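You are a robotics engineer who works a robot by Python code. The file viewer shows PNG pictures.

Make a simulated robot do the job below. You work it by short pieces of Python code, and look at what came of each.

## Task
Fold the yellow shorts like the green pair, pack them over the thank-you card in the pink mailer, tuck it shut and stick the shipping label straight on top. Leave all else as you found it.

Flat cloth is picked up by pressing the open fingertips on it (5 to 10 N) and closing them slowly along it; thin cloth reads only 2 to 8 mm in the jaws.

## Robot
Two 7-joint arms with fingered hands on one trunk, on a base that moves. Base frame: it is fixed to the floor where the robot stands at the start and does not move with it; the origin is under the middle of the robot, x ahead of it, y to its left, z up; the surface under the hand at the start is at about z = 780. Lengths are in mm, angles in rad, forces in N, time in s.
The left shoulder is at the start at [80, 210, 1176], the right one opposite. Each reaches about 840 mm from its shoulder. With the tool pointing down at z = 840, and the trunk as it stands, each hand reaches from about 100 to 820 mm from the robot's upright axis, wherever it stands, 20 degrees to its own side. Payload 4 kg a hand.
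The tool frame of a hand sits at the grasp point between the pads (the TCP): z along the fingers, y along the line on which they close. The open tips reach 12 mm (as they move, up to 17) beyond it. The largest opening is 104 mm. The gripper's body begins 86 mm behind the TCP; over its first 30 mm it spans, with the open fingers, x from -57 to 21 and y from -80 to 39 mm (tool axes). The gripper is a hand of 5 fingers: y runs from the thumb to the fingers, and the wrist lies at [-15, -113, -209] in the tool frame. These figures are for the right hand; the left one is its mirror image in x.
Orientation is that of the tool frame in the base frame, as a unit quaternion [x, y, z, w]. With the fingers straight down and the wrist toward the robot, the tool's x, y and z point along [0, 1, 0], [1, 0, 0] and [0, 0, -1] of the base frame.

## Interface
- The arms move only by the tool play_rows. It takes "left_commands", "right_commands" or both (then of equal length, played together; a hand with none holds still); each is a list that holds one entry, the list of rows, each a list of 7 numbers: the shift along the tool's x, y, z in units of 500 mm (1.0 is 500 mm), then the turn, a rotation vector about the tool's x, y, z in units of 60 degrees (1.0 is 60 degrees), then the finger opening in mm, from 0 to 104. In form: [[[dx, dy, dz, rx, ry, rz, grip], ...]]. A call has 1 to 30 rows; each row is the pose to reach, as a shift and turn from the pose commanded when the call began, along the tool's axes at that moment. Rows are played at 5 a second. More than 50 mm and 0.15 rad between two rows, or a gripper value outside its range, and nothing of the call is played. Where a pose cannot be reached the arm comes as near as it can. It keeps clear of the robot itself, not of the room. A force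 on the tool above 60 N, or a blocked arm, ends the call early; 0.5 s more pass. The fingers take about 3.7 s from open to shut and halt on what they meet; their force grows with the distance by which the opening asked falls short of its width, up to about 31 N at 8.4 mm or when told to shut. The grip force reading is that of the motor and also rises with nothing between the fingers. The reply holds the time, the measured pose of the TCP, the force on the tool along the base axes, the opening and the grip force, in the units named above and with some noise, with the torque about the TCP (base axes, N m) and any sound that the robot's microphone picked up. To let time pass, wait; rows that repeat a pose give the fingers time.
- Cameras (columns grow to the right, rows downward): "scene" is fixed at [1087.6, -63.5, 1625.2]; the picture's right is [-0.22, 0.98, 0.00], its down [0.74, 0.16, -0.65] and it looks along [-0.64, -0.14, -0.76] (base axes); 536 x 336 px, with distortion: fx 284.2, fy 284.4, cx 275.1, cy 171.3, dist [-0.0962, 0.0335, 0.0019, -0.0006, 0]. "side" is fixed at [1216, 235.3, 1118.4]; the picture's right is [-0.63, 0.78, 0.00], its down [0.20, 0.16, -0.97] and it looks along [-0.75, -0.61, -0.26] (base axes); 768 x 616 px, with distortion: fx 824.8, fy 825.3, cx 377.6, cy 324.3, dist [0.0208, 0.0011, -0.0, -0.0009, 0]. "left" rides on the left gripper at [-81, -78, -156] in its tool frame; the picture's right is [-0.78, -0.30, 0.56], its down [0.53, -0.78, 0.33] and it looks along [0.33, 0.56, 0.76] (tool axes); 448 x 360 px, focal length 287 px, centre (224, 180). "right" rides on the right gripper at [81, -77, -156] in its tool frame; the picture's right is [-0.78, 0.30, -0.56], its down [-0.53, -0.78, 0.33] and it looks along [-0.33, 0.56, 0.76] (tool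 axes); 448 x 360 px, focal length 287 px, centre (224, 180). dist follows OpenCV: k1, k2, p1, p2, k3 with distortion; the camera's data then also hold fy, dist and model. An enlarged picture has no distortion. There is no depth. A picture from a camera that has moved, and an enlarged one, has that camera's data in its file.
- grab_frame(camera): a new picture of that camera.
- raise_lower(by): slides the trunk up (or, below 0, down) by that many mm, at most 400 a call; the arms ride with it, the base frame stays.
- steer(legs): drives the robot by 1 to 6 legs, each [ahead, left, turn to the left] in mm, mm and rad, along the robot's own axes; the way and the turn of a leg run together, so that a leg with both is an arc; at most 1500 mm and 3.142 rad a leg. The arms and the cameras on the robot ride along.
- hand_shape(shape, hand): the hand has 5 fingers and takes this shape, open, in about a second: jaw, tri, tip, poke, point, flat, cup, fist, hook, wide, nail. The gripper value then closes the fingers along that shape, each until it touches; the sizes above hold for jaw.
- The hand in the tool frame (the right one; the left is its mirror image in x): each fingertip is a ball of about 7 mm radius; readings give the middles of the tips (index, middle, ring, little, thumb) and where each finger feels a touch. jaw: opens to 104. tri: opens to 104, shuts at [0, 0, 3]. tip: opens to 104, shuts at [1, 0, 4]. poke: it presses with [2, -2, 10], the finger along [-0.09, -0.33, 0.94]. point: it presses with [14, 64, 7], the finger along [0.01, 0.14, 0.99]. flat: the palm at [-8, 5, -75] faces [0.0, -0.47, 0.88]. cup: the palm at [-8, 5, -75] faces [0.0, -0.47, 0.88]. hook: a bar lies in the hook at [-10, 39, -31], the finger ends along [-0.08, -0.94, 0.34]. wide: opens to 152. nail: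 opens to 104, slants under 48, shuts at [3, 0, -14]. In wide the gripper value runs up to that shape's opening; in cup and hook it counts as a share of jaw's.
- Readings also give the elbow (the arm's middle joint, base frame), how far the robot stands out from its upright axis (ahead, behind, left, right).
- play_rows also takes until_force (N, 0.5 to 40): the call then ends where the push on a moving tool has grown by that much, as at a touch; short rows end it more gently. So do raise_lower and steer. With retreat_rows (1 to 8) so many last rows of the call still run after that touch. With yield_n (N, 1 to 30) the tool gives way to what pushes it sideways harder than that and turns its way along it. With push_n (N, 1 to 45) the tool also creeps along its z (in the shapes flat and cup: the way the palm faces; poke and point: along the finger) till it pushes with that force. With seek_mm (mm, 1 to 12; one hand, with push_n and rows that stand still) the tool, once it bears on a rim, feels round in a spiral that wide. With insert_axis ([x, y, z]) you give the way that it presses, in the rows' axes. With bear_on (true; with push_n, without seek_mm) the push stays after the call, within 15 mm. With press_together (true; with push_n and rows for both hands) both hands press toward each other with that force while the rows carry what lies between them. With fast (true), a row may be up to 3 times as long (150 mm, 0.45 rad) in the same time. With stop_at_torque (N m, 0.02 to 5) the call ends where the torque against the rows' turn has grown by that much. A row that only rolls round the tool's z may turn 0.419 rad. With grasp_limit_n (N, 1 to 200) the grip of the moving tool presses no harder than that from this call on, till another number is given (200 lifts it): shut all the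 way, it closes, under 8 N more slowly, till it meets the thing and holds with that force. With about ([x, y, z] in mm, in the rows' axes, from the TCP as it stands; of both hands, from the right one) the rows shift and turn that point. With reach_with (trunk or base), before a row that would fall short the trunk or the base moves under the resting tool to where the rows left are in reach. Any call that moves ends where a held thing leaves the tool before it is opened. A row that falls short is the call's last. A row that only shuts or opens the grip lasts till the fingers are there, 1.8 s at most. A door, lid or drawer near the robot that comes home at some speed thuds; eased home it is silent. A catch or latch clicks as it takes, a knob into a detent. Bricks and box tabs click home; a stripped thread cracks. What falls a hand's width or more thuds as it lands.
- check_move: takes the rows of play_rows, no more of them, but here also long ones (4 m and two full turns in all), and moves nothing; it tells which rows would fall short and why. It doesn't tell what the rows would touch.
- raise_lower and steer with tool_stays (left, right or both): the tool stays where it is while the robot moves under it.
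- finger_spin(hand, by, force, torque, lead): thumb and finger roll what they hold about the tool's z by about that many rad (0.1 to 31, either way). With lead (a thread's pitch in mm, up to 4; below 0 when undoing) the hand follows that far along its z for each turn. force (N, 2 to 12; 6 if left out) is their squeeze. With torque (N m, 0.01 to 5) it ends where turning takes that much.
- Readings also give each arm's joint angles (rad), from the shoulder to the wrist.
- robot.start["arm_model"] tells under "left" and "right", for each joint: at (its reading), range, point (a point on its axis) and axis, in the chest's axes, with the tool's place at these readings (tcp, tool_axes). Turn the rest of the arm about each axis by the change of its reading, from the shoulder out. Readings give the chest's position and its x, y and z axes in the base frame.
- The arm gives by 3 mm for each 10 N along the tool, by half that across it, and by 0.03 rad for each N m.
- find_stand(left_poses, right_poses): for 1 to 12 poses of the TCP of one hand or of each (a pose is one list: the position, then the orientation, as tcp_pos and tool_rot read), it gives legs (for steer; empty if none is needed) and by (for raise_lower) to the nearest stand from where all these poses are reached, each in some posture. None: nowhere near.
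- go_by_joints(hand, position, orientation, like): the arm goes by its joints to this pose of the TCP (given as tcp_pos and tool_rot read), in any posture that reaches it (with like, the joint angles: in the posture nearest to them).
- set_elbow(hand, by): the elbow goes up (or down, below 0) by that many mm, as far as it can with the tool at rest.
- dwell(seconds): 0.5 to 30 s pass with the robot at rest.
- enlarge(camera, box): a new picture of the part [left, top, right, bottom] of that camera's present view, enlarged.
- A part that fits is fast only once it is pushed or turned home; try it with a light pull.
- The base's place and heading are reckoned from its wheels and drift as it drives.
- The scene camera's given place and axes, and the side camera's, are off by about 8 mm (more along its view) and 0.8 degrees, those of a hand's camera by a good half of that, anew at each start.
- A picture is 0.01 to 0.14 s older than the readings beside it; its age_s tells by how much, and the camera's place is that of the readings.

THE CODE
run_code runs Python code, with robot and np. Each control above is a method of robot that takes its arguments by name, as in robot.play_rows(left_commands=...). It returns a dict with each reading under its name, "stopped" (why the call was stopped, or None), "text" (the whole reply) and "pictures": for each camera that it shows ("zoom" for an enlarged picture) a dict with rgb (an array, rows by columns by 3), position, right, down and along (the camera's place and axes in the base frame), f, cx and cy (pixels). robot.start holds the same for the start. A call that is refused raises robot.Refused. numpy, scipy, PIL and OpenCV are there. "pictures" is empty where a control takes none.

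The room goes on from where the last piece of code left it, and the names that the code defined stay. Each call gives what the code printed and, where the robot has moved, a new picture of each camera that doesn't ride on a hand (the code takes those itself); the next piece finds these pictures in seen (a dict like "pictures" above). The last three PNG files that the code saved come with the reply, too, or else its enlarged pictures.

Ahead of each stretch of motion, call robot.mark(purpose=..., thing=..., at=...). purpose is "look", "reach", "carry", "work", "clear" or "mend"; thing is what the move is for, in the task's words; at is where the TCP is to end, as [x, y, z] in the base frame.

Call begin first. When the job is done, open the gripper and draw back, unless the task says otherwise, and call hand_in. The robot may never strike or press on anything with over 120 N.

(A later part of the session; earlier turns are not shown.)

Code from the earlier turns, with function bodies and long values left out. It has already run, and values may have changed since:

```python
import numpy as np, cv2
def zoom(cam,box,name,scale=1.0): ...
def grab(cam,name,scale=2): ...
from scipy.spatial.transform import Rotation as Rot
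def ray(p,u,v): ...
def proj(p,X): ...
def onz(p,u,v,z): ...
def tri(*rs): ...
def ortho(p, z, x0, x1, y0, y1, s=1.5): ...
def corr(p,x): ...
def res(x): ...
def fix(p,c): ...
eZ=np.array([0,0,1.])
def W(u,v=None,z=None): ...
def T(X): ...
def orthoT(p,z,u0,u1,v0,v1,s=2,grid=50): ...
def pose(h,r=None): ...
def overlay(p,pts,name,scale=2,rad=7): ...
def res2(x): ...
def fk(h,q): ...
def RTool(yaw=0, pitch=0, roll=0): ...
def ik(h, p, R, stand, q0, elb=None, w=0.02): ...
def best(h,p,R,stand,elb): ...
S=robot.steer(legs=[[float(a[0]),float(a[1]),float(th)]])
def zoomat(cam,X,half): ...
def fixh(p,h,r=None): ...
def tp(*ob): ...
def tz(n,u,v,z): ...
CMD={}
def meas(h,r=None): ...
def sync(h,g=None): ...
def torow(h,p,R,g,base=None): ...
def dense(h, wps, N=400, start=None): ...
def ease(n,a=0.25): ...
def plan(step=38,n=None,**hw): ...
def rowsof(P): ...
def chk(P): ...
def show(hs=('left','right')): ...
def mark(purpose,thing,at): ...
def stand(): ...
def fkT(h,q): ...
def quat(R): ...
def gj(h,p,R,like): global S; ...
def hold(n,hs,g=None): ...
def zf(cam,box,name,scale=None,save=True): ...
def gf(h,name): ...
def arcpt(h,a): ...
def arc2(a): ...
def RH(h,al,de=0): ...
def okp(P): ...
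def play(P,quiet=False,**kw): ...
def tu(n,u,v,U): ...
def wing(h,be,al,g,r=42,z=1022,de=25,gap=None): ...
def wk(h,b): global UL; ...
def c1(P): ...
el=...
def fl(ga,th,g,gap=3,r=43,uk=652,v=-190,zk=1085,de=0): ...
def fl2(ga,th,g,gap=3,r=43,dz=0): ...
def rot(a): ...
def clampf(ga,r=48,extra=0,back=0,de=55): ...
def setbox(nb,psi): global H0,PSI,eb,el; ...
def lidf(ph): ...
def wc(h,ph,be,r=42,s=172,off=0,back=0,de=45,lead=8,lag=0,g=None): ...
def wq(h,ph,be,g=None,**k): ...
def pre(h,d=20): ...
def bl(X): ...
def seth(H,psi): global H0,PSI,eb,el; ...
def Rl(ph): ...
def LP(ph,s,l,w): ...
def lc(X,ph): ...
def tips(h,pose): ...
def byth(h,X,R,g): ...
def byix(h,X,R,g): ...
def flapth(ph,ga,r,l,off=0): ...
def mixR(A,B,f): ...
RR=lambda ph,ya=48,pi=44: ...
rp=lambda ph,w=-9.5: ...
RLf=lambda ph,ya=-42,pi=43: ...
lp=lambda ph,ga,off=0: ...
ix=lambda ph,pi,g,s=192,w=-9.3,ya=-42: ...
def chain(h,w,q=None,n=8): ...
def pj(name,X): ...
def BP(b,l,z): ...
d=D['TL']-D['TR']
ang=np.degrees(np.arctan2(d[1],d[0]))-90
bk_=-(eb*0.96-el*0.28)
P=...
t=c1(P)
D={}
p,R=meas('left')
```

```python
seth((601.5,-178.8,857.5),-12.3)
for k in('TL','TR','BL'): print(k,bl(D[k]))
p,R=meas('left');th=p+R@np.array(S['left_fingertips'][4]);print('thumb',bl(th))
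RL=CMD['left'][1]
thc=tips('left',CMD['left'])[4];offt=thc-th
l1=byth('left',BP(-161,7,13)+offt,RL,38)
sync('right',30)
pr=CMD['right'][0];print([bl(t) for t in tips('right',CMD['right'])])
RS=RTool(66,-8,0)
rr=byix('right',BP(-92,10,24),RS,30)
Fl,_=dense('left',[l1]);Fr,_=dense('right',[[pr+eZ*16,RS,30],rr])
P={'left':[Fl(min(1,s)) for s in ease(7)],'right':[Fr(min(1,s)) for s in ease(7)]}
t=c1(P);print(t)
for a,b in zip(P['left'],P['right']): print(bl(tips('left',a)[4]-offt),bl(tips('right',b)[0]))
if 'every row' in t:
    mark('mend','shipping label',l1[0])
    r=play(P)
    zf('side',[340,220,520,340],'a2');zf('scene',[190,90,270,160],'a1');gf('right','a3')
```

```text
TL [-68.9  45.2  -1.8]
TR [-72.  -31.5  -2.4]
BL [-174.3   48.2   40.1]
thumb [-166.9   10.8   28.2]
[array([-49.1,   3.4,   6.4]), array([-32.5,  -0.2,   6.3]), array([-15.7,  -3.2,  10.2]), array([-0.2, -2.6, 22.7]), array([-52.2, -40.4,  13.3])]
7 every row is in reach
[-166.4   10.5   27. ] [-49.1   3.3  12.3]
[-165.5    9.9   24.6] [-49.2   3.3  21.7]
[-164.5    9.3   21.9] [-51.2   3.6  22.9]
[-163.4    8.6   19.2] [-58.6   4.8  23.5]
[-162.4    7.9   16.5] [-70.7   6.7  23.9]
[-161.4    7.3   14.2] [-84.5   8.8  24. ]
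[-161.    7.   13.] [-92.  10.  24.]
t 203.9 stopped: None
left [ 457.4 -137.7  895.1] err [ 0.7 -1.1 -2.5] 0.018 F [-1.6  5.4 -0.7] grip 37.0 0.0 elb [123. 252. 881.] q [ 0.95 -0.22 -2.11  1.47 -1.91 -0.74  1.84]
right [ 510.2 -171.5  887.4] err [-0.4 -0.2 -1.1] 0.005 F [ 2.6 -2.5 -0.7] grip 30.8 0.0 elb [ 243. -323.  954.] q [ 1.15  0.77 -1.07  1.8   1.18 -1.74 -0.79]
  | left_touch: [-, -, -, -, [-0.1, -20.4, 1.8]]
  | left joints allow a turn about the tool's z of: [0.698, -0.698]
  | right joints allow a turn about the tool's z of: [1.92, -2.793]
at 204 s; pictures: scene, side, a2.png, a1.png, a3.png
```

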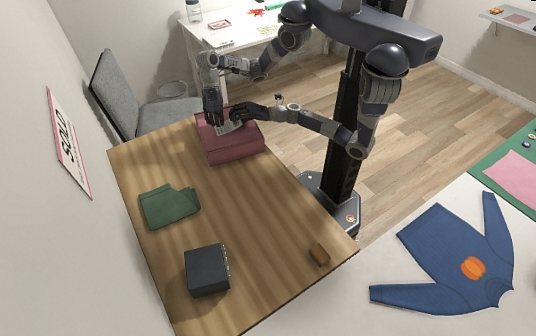

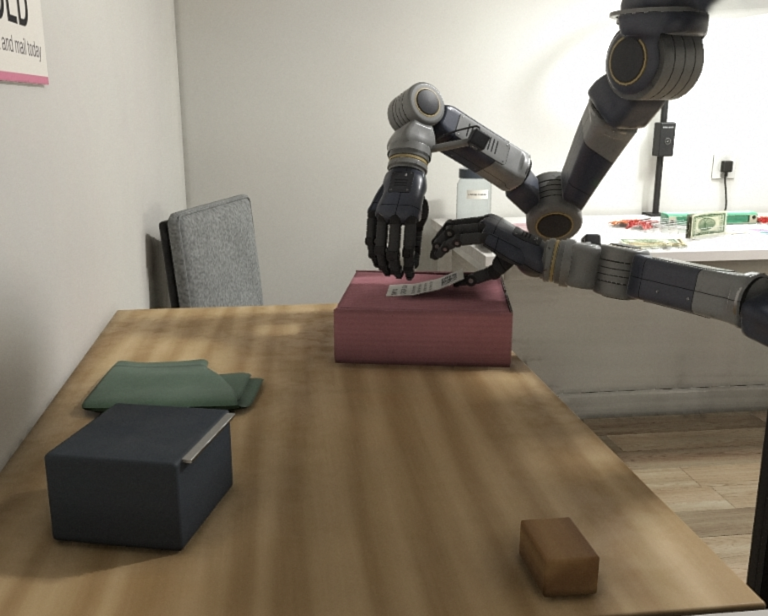

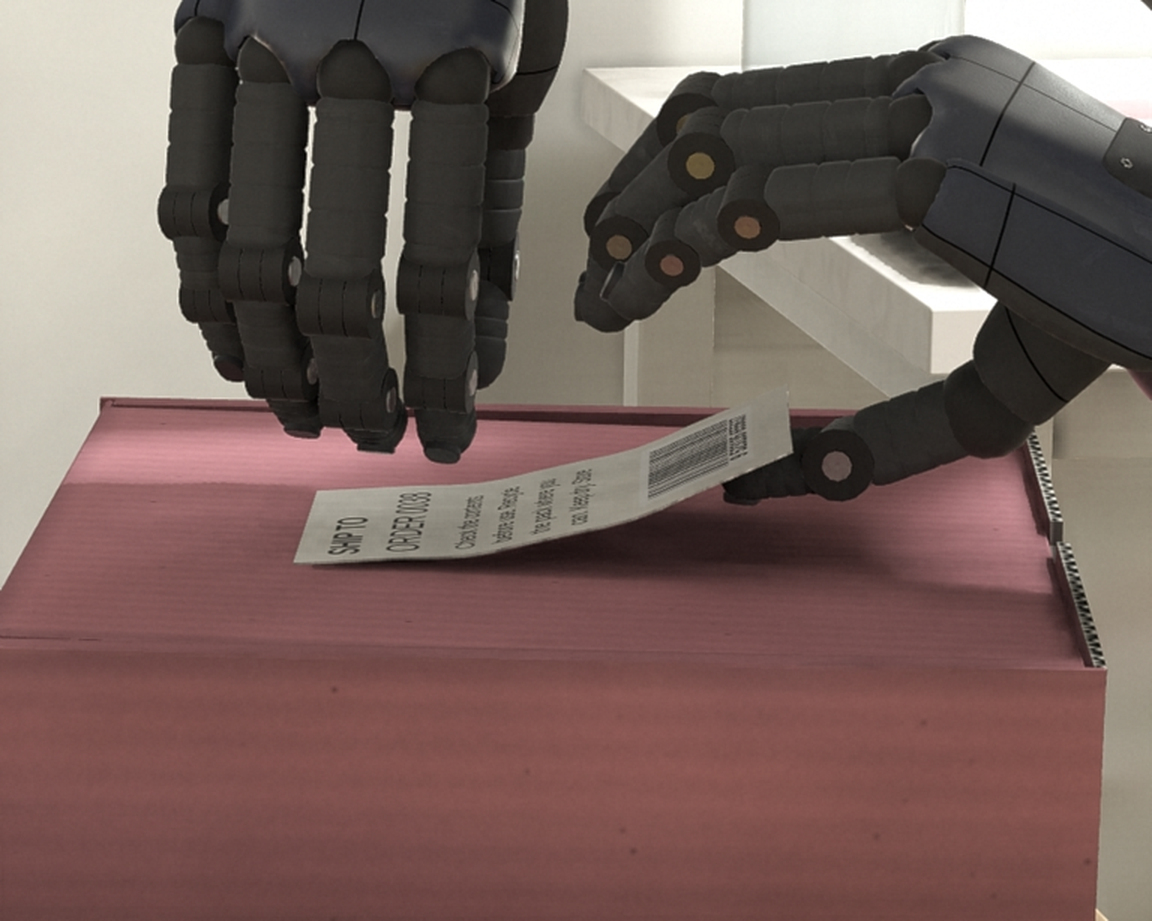

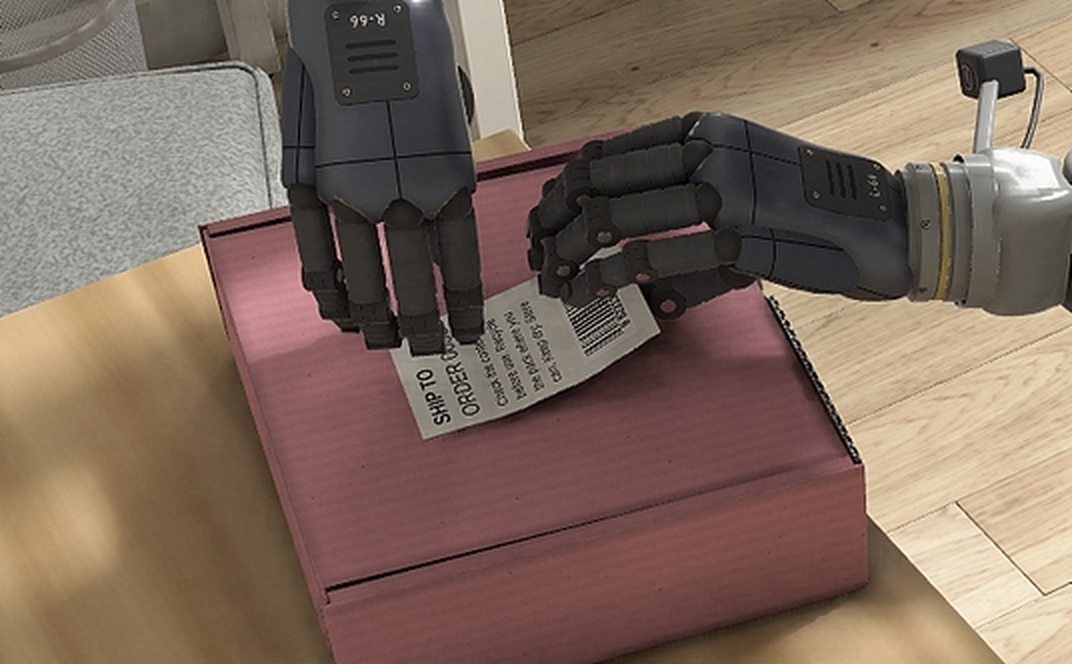

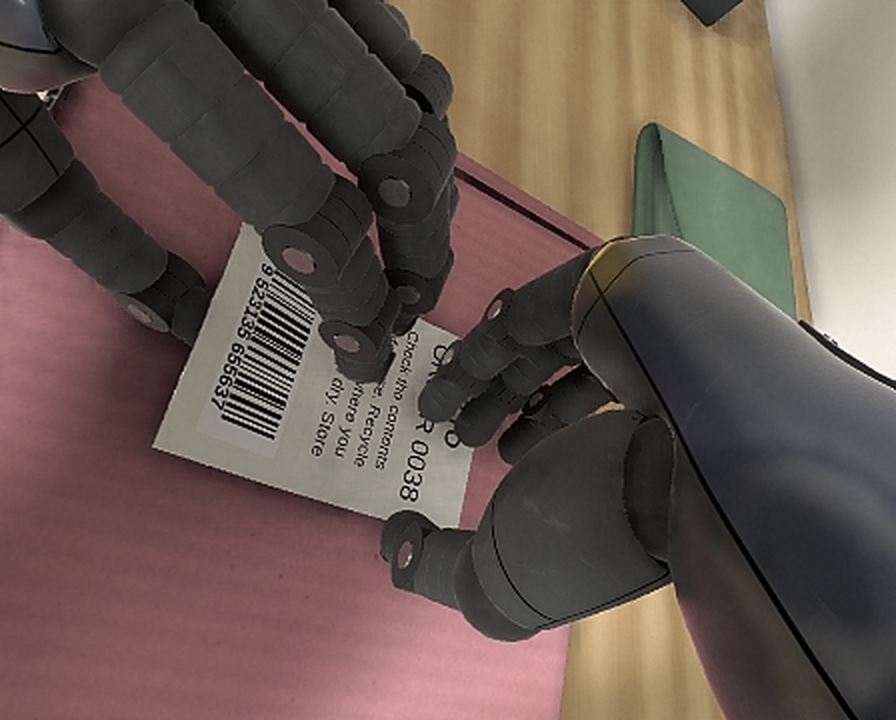

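```python
D={}
for nm,ob in dict(TL=[('a1',423,440),('a2',294,562)],TR=[('a2',317,491),('a3',457,528)],BL=[('a1',662,332),('a2',792,453)],BR=[('a2',790,389),('a3',152,448)],nbt=[('a1',323,606)],fbt=[('a1',199,227)],nft=[('a1',864,464)]).items():
    if len(ob)>1: X,e=tp(*ob)
    else: X,e=tz(*ob[0],856.5),0
    D[nm]=X;print(nm,X,e,bl(X))
ang=lambda a,b: np.degrees(np.arctan2(a[1]-b[1],a[0]-b[0])).round(1)
print('label far',ang(D['TL'],D['TR'])-90,'near',ang(D['BL'],D['BR'])-90,'left',ang(D['TL'],D['BL']),'right',ang(D['TR'],D['BR']))
print('box',ang(D['nbt'],D['fbt'])-90,ang(D['nbt'],D['nft']))
```

```text
TL [ 552.6 -118.7  856.4] [0.3 0.3] [-60.6  48.3  -1.1]
TR [ 536.5 -191.6  856.4] [0.2 0.2] [-60.8 -26.4  -1.1]
BL [445.3 -95.5 883.2] [0.2 0.2] [-170.4   48.1   25.7]
BR [ 428.3 -173.   881.9] [0.4 0.4] [-170.5  -31.2   24.4]
nbt [631.2 -50.3 856.5] 0 [  1.6 131.9  -1. ]
fbt [ 575.6 -309.6  856.5] 0 [   2.6 -133.3   -1. ]
nft [401.5  -0.9 856.5] 0 [-233.3  131.2   -1. ]
label far -12.5 near -12.400000000000006 left -12.2 right -9.8
box -12.099999999999994 -12.1
at 204 s; pictures: none, as the robot has not moved
```

```python
rr=byix('right',BP(-93,13,7.0),RS,30)
P=plan(n=4,right=[rr])
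mark('work','shipping label',rr[0])
r=play(P,quiet=True)
r=play(hold(8,['right']),push_n=16,bear_on=True)
p,R=meas('right');print([bl(p+R@np.array(t)) for t in S['right_fingertips']])
zf('side',[340,220,520,340],'a2');gf('right','a3');None
```

```text
t 207.4 stopped: None
right [ 510.  -167.5  870. ] err [-0.2  0.6 -1.5] 0.014 F [ 1.7 -0.6 16.5] grip 28.6 0.0 elb [ 234. -314.  944.] q [ 1.18  0.72 -1.1   1.78  1.14 -1.71 -0.84]
  | right_touch: [[9.1, 22.4, 12.0], [-11.5, 18.1, 12.1], -, -, -]
  | right joints allow a turn about the tool's z of: [2.094, -2.793]
[array([-93.6,  12.8,   6.1]), array([-77. ,   8.7,   5. ]), array([-59.9,   8.5,   8.7]), array([-44.6,   9.4,  21.4]), array([-96.7, -31.4,  12.9])]
at 207 s; pictures: scene, side, a2.png, a3.png
```

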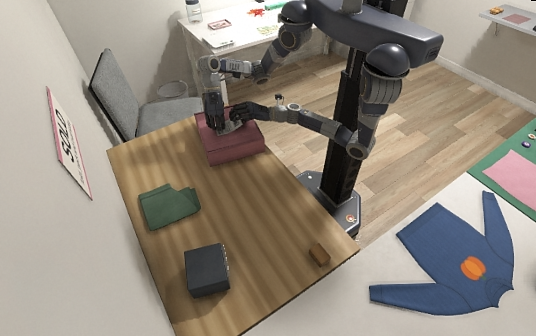

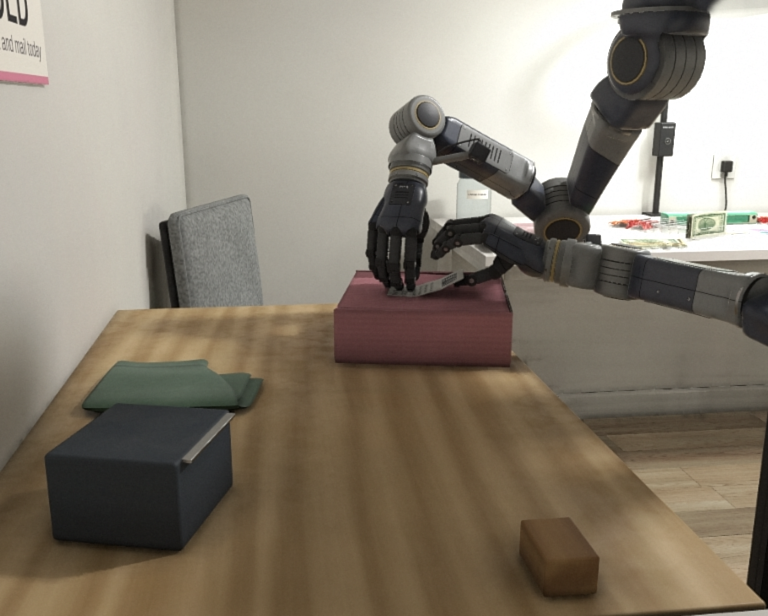

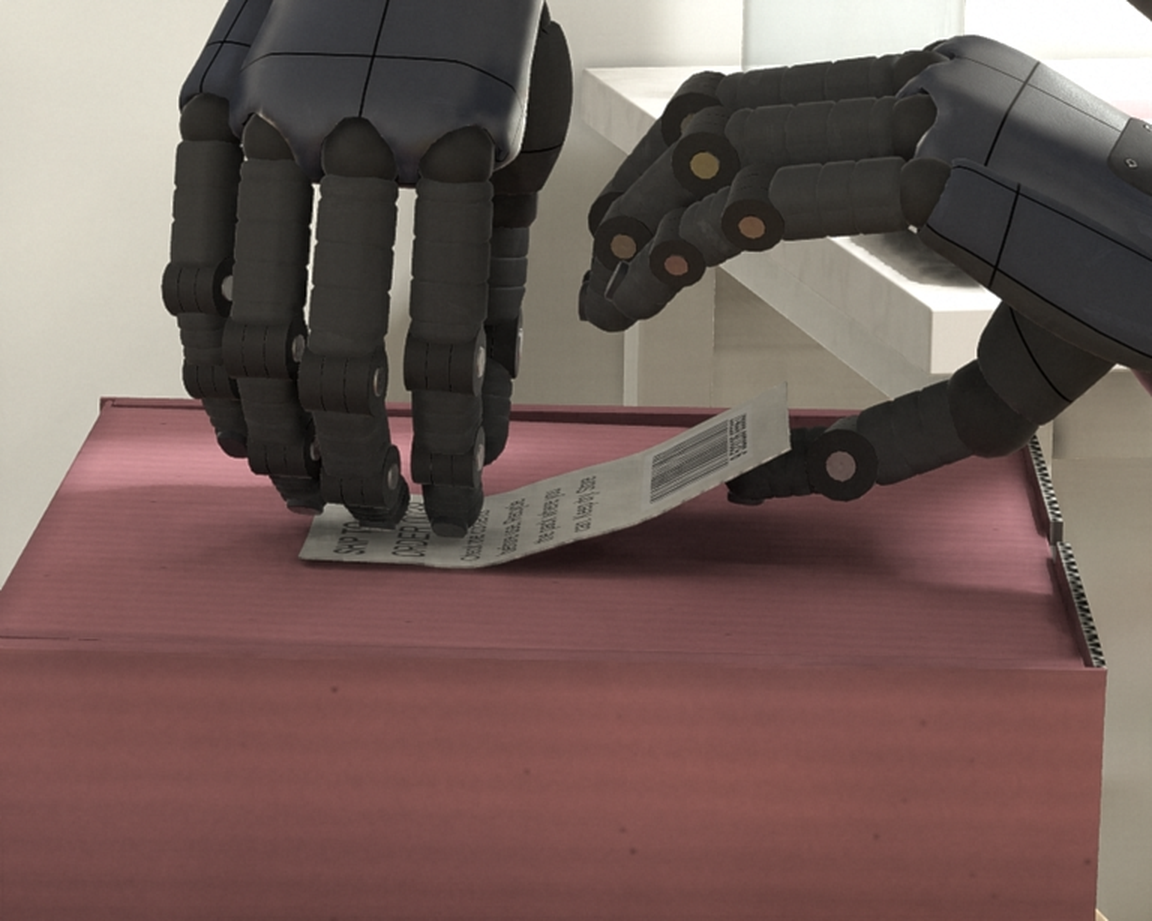

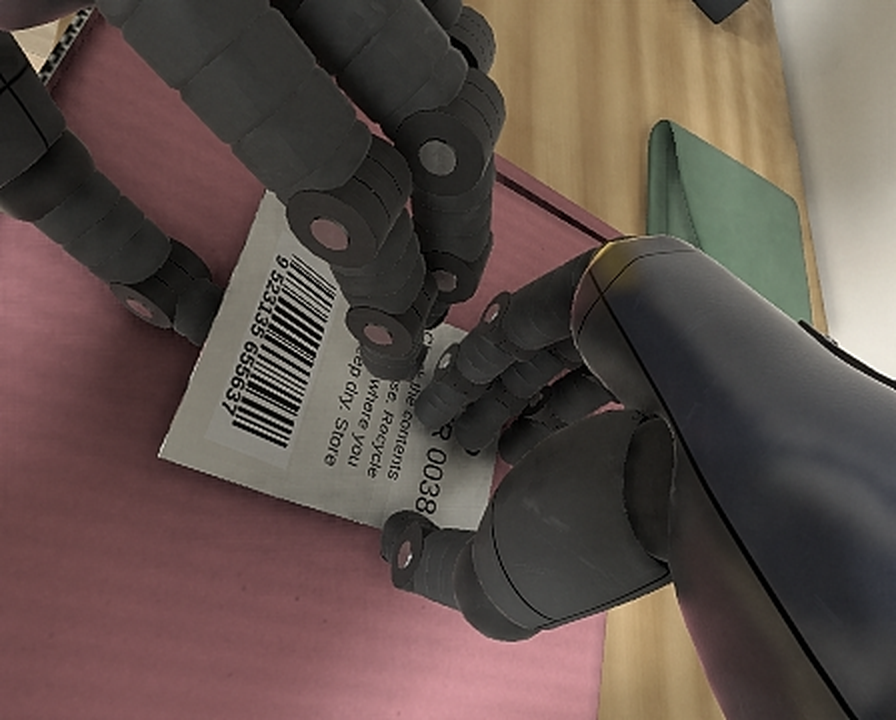

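```python
p,R,g=CMD['left']
P={'left':[(p-eb*d,R,g) for d in (2,5,8,11,14)]}
print(c1(P))
mark('clear','shipping label',P['left'][-1][0])
r=play(P)
print(S['right_contact_force'])
zf('side',[340,220,520,340],'a2');gf('right','a3');None
```

```text
5 every row is in reach
t 209.5 stopped: None
left [ 443.1 -135.   895.3] err [ 0.1 -1.3 -2.3] 0.015 F [-1.9  5.5 -1. ] grip 37.3 0.0 elb [126. 261. 879.] q [ 0.89 -0.19 -2.11  1.48 -1.88 -0.79  1.82]
  | right_touch: [[9.5, 22.8, 12.4], [-11.2, 19.7, 11.8], -, -, -]
  | left joints allow a turn about the tool's z of: [0.698, -0.698]
[-1.0, -1.6, 15.6]
at 210 s; pictures: scene, side, a2.png, a3.png
```

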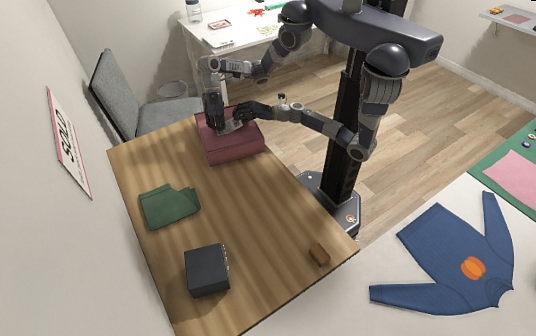

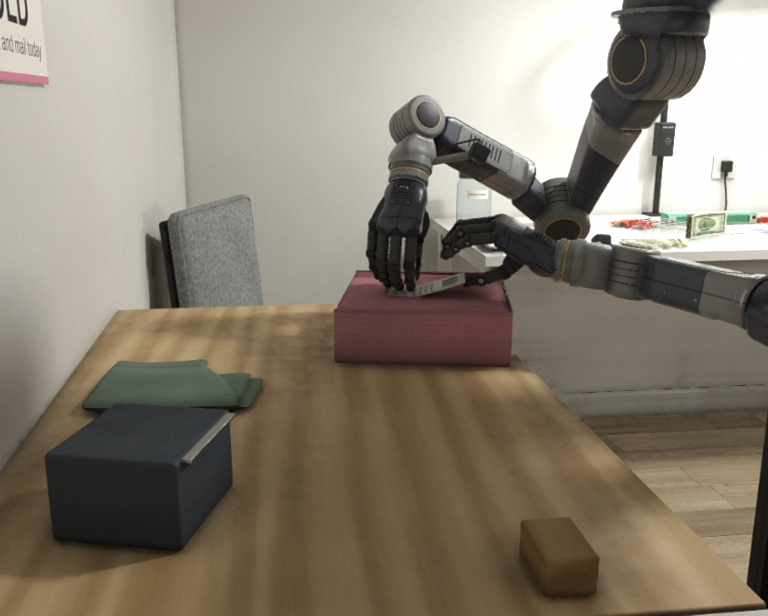

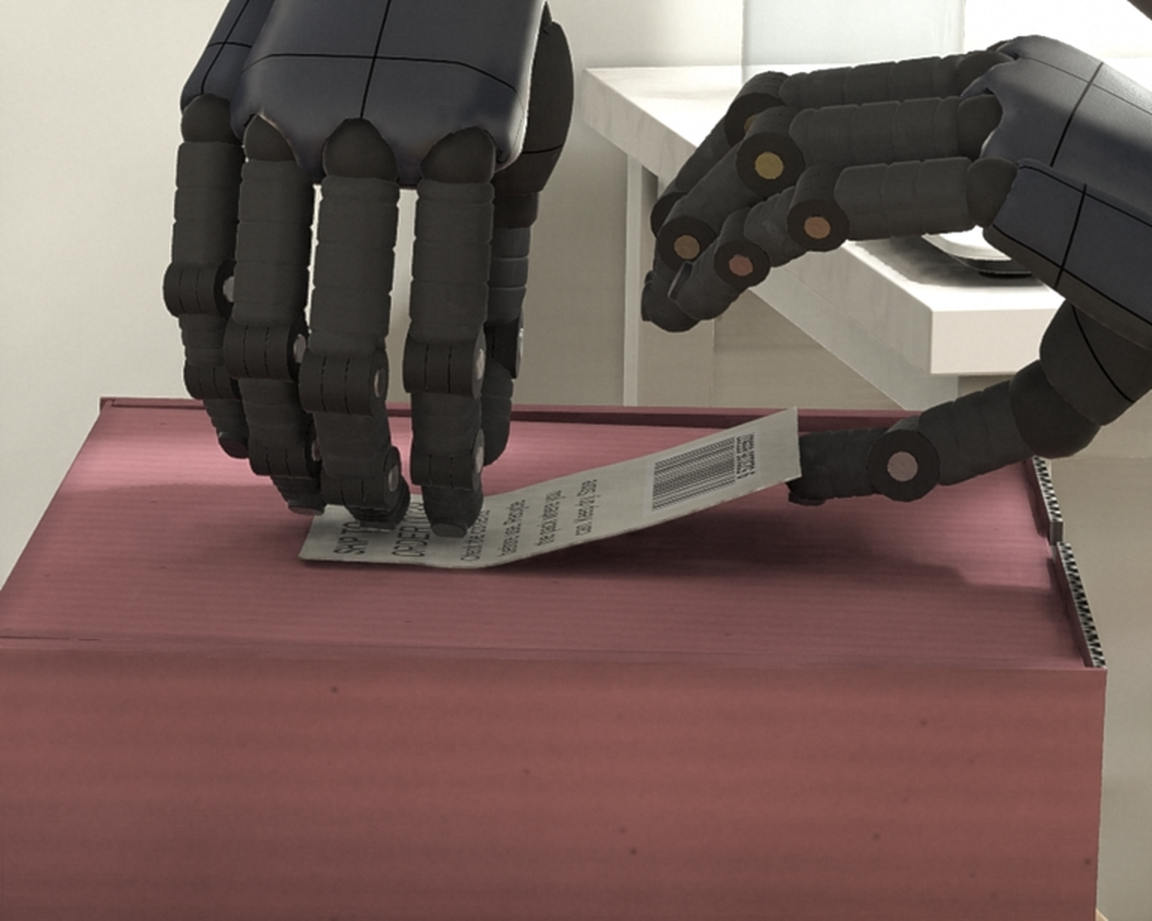

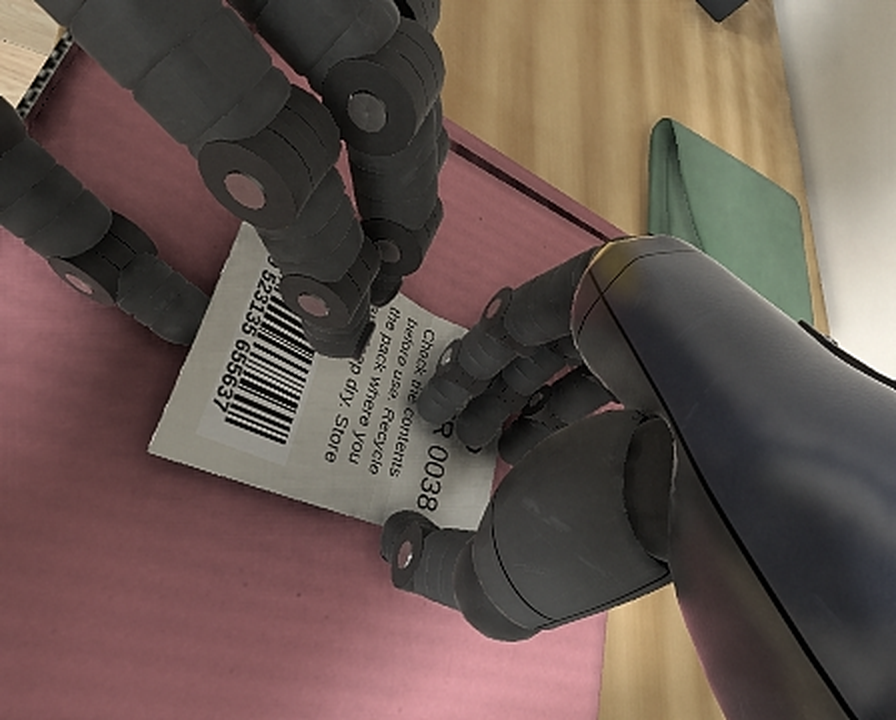

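```python
p,R,g=CMD['left']
RHold=RTool(-50,12)
hl=byix('left',BP(-200,84,26),RHold,66)
print([bl(t) for t in tips('left',hl)])
lw=[[p-eb*12+eZ*1,R,g],[p-eb*22+eZ*14+el*12,mixR(R,RHold,0.12),42],[hl[0]+eZ*14-el*10,mixR(R,RHold,0.75),58],hl]
P=plan(step=22,left=lw)
for a in P['left']: print([bl(t) for t in tips('left',a)[::4]])
t=c1(P);print(t)
if 'every row' in t:
    mark('clear','shipping label',hl[0])
    r=play(P)
    print(S['right_contact_force'])
    zf('side',[340,220,520,340],'a2');zf('scene',[190,90,270,160],'a1');gf('right','a3')
```

```text
[array([-200.,   84.,   26.]), array([-189.6,   97.5,   26. ]), array([-179.9,  111.4,   29.9]), array([-171.3,  123.7,   43. ]), array([-258.4,  136.7,   10.3])]
[array([-156. ,    3.8,   61.7]), array([-182.5,    8.5,   16.8])]
[array([-162.2,    4.7,   62.9]), array([-188.7,    9.5,   18. ])]
[array([-165.3,    7.6,   67.7]), array([-193.2,   13.4,   22.5])]
[array([-167.5,   11.9,   74.2]), array([-198.4,   20. ,   28.8])]
[array([-170.7,   17.5,   74.9]), array([-204.4,   28.1,   29.6])]
[array([-174.7,   24.7,   73.8]), array([-211.2,   38. ,   29.1])]
[array([-179. ,   32.6,   71.9]), array([-218.1,   48.8,   28.2])]
[array([-183.4,   41. ,   69.5]), array([-225. ,   60.2,   27.1])]
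[array([-187.8,   49.5,   66.6]), array([-231.7,   71.7,   25.8])]
[array([-191.8,   57.6,   63.2]), array([-237.9,   83. ,   24.3])]
[array([-195.4,   65.1,   59.5]), array([-243.5,   93.7,   22.7])]
[array([-198.3,   71.6,   55.6]), array([-248.3,  103.5,   21.1])]
[array([-200.4,   76.7,   51.5]), array([-252.1,  111.9,   19.6])]
[array([-201.4,   80.1,   47.4]), array([-254.8,  118.5,   18.2])]
[array([-201.6,   82. ,   42.9]), array([-256.5,  123.9,   16.7])]
[array([-201.5,   83.3,   38.2]), array([-257.7,  128.5,   15. ])]
[array([-201.2,   84. ,   33.9]), array([-258.4,  131.9,   13.3])]
[array([-200.8,   84.2,   30.4]), array([-258.6,  134.3,   12. ])]
[array([-200.4,   84.2,   27.7]), array([-258.5,  135.9,   11. ])]
[array([-200.,   84.,   26.]), array([-258.4,  136.7,   10.3])]
20 every row is in reach
t 213.8 stopped: None
left [403.3 -20.3 878.3] err [ 0.4 -0.7 -0.8] 0.013 F [ 0.4  2.3 -1.1] grip 66.2 0.0 elb [251. 347. 893.] q [ 0.41  0.34 -1.49  2.11  0.09 -1.31  0.36]
  | right_touch: [[8.9, 23.0, 11.7], [-10.7, 20.0, 11.8], -, -, -]
  | left joints allow a turn about the tool's z of: [4.014, -1.047]
[-1.0, -1.9, 16.0]
at 214 s; pictures: scene, side, a2.png, a1.png, a3.png
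```

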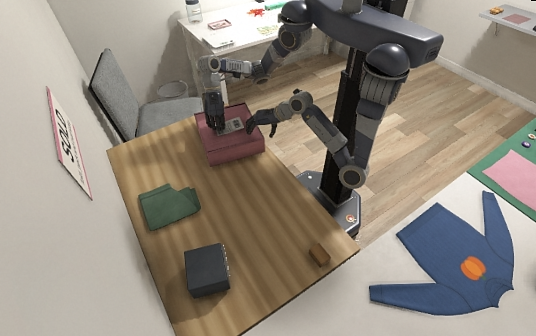

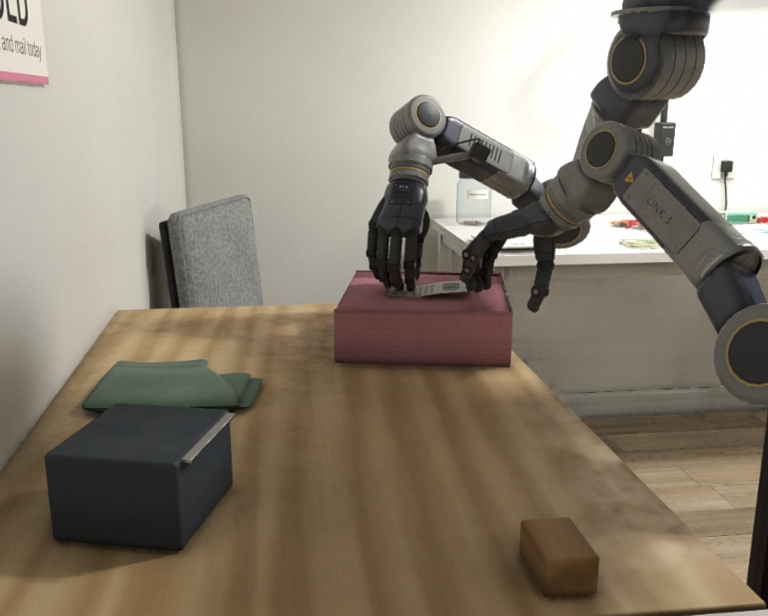

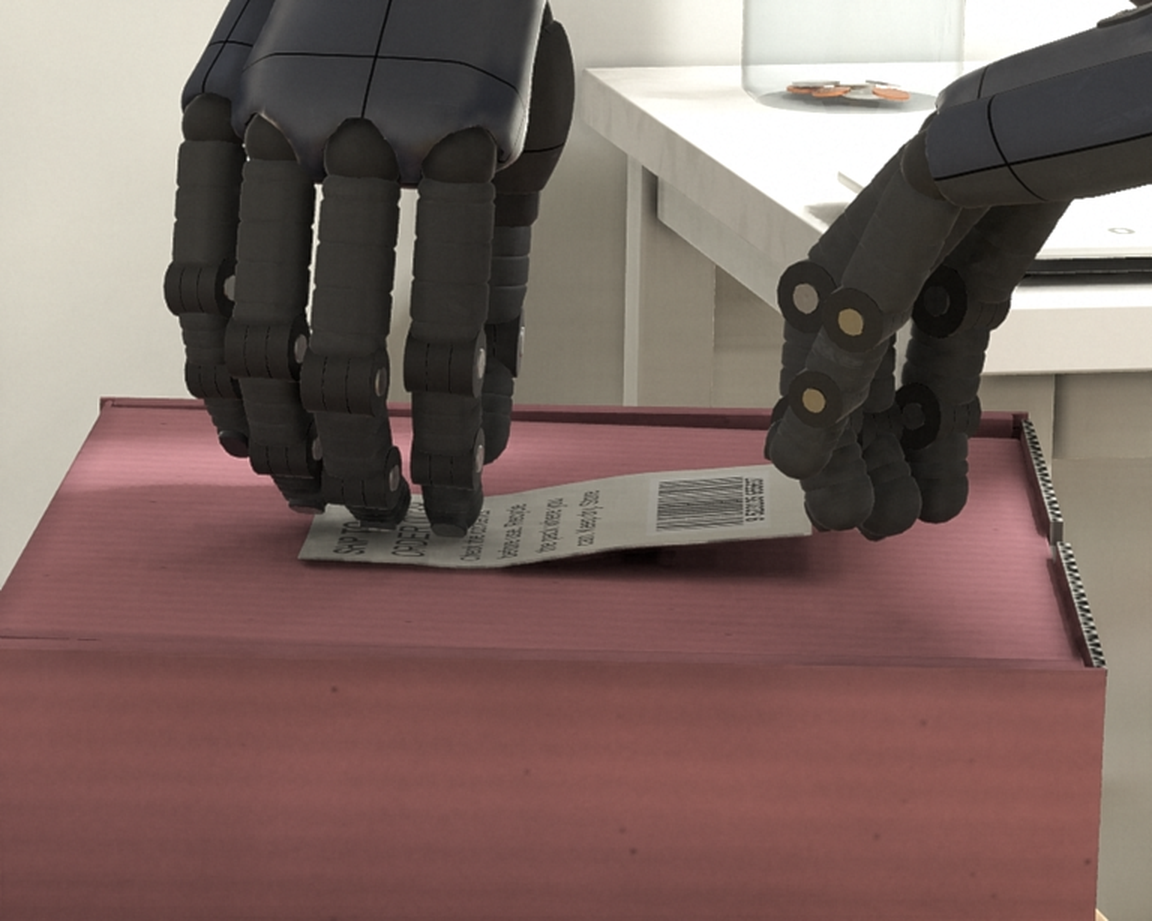

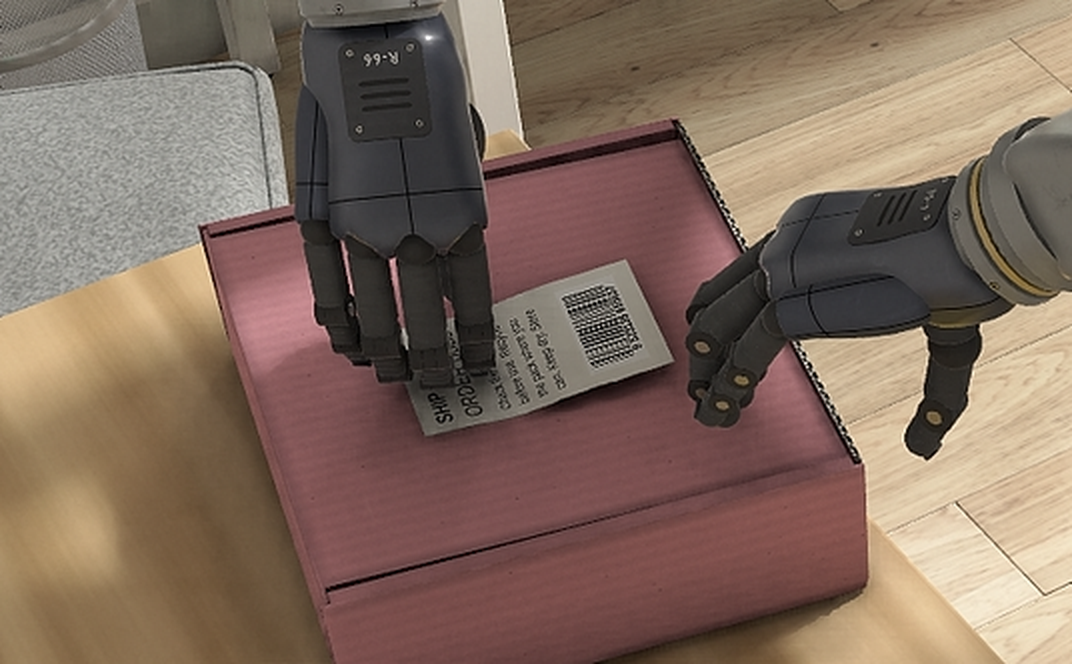

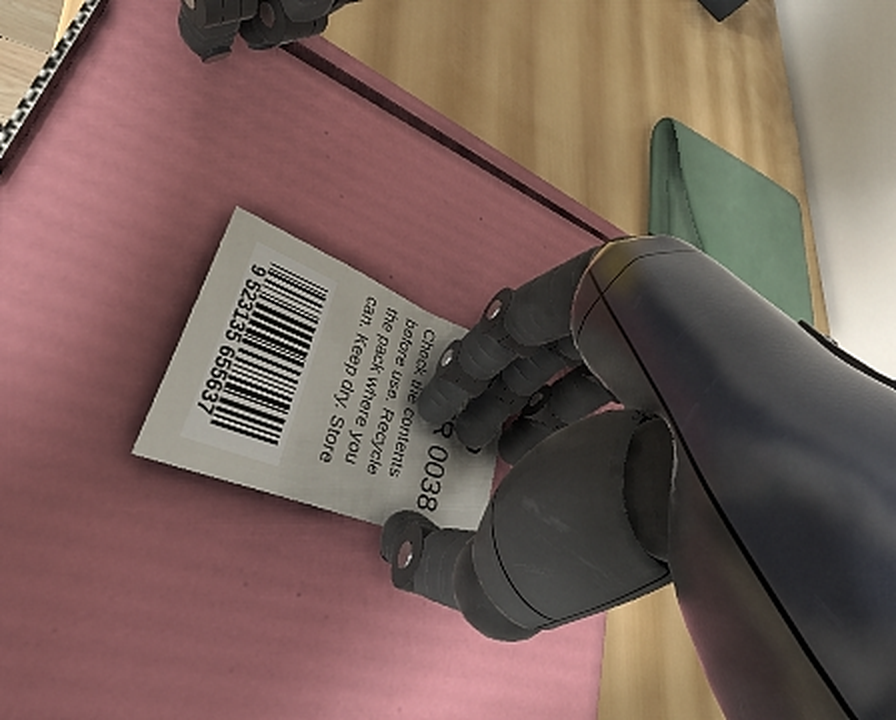

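```python
p,R=meas('right');print(bl(p),bl(CMD['right'][0]))
print(S['text'][-300:])
# the rows start from the pose commanded now (with the push): find it from the free-air model
RS2=Rot.from_rotvec(RS[:,1]*np.radians(-4)).as_matrix()@RS
for Rr in(RS,RS2): print([bl(t) for t in tips('right',byix('right',BP(-160,12,6),Rr,30))])
```

```text
[-92.1  -9.3  12.5] [-91.8  -8.5  12.5]
n about the tool's z of: [4.014, -1.047]
trunk travel left (down, up): [-551.0, 289.0]
robot x, y, heading: [115.3, -11.7, -0.755]
stands out: [480.0, 270.0, 340.0, 460.0]
chest position: [119.7, -8.9, 1176.0]
chest axes: [[0.7283, -0.6852, -0.0004], [0.6852, 0.7283, 0.0003], [0.0001, -0.0005, 1.0]]
[array([-160.,   12.,    6.]), array([-143.4,    8.6,    6. ]), array([-126.6,    5.7,   10. ]), array([-111.1,    6.3,   22.6]), array([-162.9,  -31.7,   13.1])]
[array([-160.,   12.,    6.]), array([-143.4,    8.7,    7.2]), array([-126.9,    6. ,   12.3]), array([-112.3,    7. ,   25.9]), array([-163. ,  -31.7,   13.5])]
at 214 s; pictures: none, as the robot has not moved
```

```python
p=CMD['right'][0]
rr=byix('right',BP(-162,12,25),RS,30)
pl,Rl_,gl=CMD['left']
ltg=[pl-eb*34+el*8+eZ*2,Rl_,gl]
P=plan(n=8,right=[[p+eZ*14,RS,30],[p+eZ*21-eb*14,RS,30],rr],left=[ltg])
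t=c1(P);print(t)
if 'every row' in t:
    mark('reach','shipping label',rr[0])
    r=play(P)
    zf('side',[365,265,485,325],'a2');zf('scene',[190,90,270,160],'a1');gf('right','a3')
```

```text
8 every row is in reach
t 216.4 stopped: None
right [ 443.  -155.8  882.6] err [ 0.3 -1.4 -6.9] 0.018 F [ 1.3 -0.7  0.3] grip 30.8 0.0 elb [ 187. -324.  945.] q [ 1.42  0.71 -1.3   2.05  1.18 -1.75 -0.71]
left [371.7  -5.9 880.5] err [ 0.4 -1.3 -0.6] 0.014 F [-0.2  2.4 -1.3] grip 66.2 0.1 elb [225. 359. 889.] q [ 0.67  0.28 -1.8   2.22  0.   -1.34  0.37]
  | left joints allow a turn about the tool's z of: [4.189, -0.873]
  | right joints allow a turn about the tool's z of: [2.443, -3.142]
at 216 s; pictures: scene, side, a2.png, a1.png, a3.png
```

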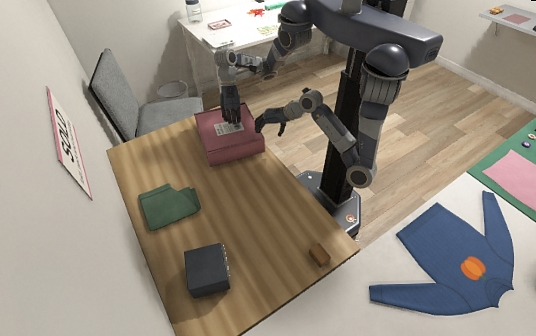

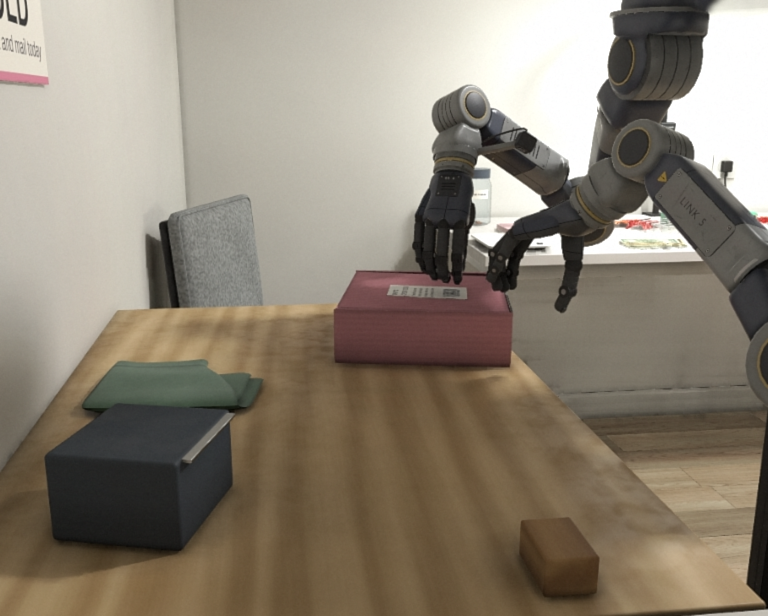

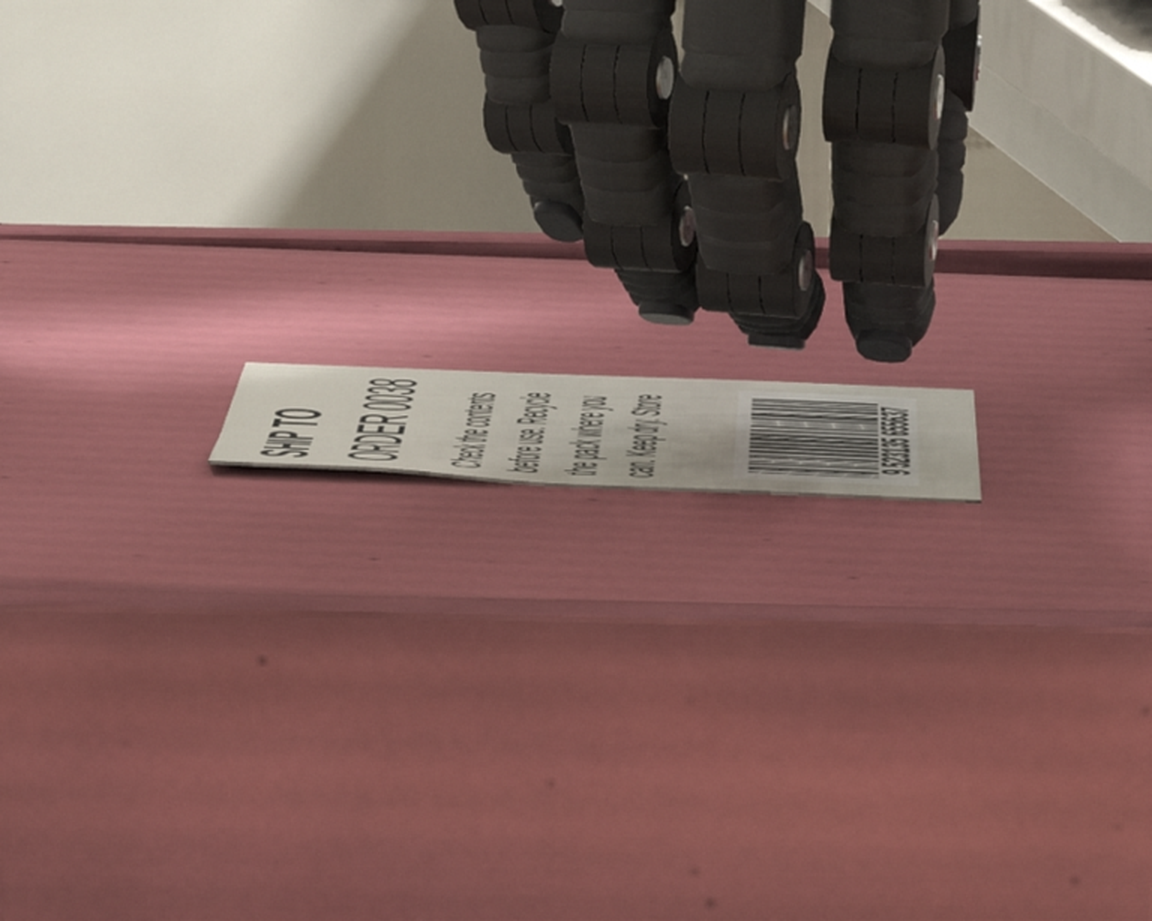

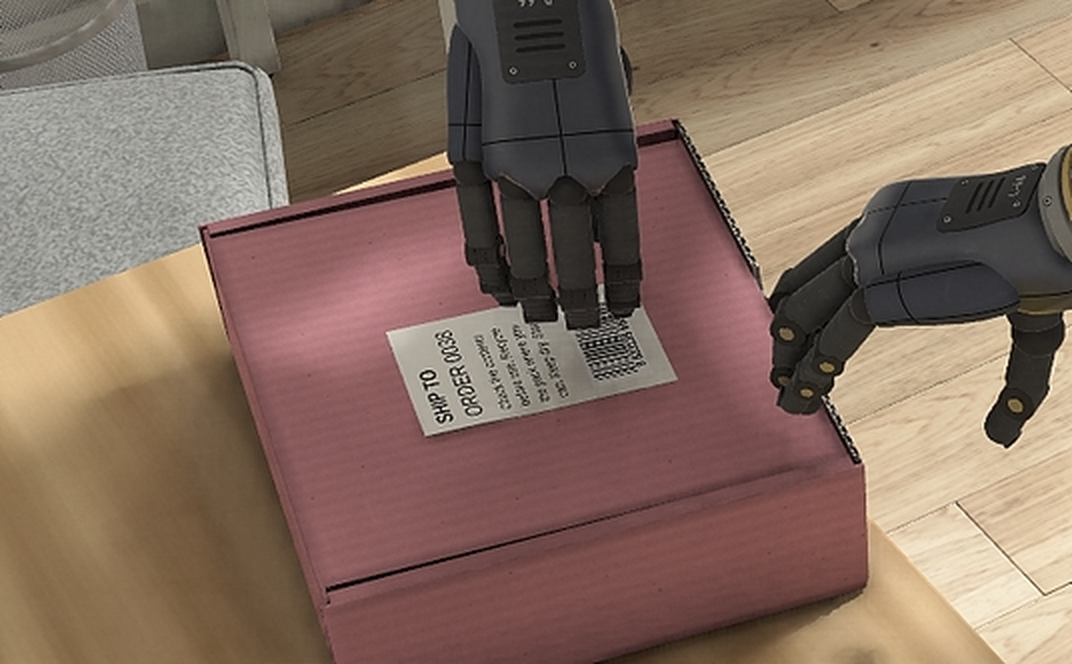

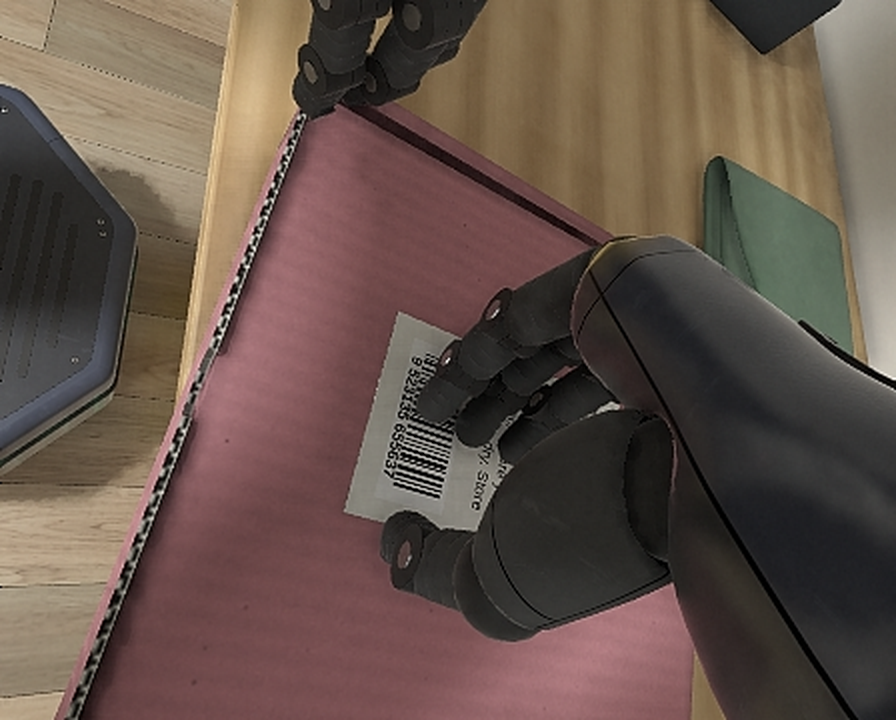

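```python
sync('right',30)
hl=byix('left',BP(-210,96,4.0),RHold,66)
rr=byix('right',BP(-164,12,5.5),RS,30)
print([bl(t) for t in tips('left',hl)])
P=plan(n=6,left=[[hl[0]+eZ*14,RHold,66],hl],right=[rr])
t=c1(P);print(t)
if 'every row' in t:
    mark('work','shipping label',rr[0])
    r=play(P)
    r=play(hold(4,['left']),push_n=14,bear_on=True)
    print(S['left_contact_force'],S['right_contact_force'])
    for h in('left','right'):
        p,R=meas(h);print([bl(p+R@np.array(t)) for t in S[h+'_fingertips']])
    zf('side',[340,220,540,350],'a2');zf('scene',[190,90,270,160],'a1')
```

```text
[array([-210.,   96.,    4.]), array([-199.6,  109.5,    4. ]), array([-189.9,  123.4,    7.9]), array([-181.3,  135.7,   21. ]), array([-268.4,  148.7,  -11.7])]
6 every row is in reach
t 218.1 stopped: None
left [395.4  -6.8 856.3] err [-0.3 -1.  -0.8] 0.015 F [-1.1  0.7  0.9] grip 65.9 0.2 elb [226. 369. 892.] q [ 0.74  0.31 -1.82  2.13  0.06 -1.23  0.34]
right [ 440.6 -154.6  869.9] err [-0.1 -0.7 -0.1] 0.006 F [ 0.7 -1.1  1.9] grip 30.8 0.0 elb [ 174. -314.  936.] q [ 1.48  0.66 -1.35  2.05  1.14 -1.72 -0.77]
  | left_touch: [-, [13.4, 39.0, 11.8], -, -, -]
  | left joints allow a turn about the tool's z of: [4.189, -1.047]
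  | right joints allow a turn about the tool's z of: [2.967, -3.142]
t 219.4 stopped: None
left [396.3  -8.3 854.7] err [ 0.6 -2.5 -2.4] 0.01 F [-3.9  3.  12.7] grip 66.2 0.1 elb [228. 374. 894.] q [ 0.78  0.33 -1.87  2.12  0.04 -1.18  0.36]
  | left_touch: [-, [12.9, 38.6, 10.9], -, -, -]
  | left joints allow a turn about the tool's z of: [4.189, -1.222]
[-0.7, 4.9, 12.7] [0.1, -1.3, 1.5]
[array([-208.7,   93.5,    2.2]), array([-198.7,  107.8,    2.7]), array([-188.3,  122.2,    6.3]), array([-179.7,  133.1,   18.1]), array([-267.2,  146.7,  -14.3])]
[array([-164.5,   11.1,    5.6]), array([-147.9,    8.1,    5.2]), array([-131.2,    6.8,    8.5]), array([-115.8,    8. ,   21.2]), array([-167.8,  -33.1,   13.4])]
at 219 s; pictures: scene, side, a2.png, a1.png
```

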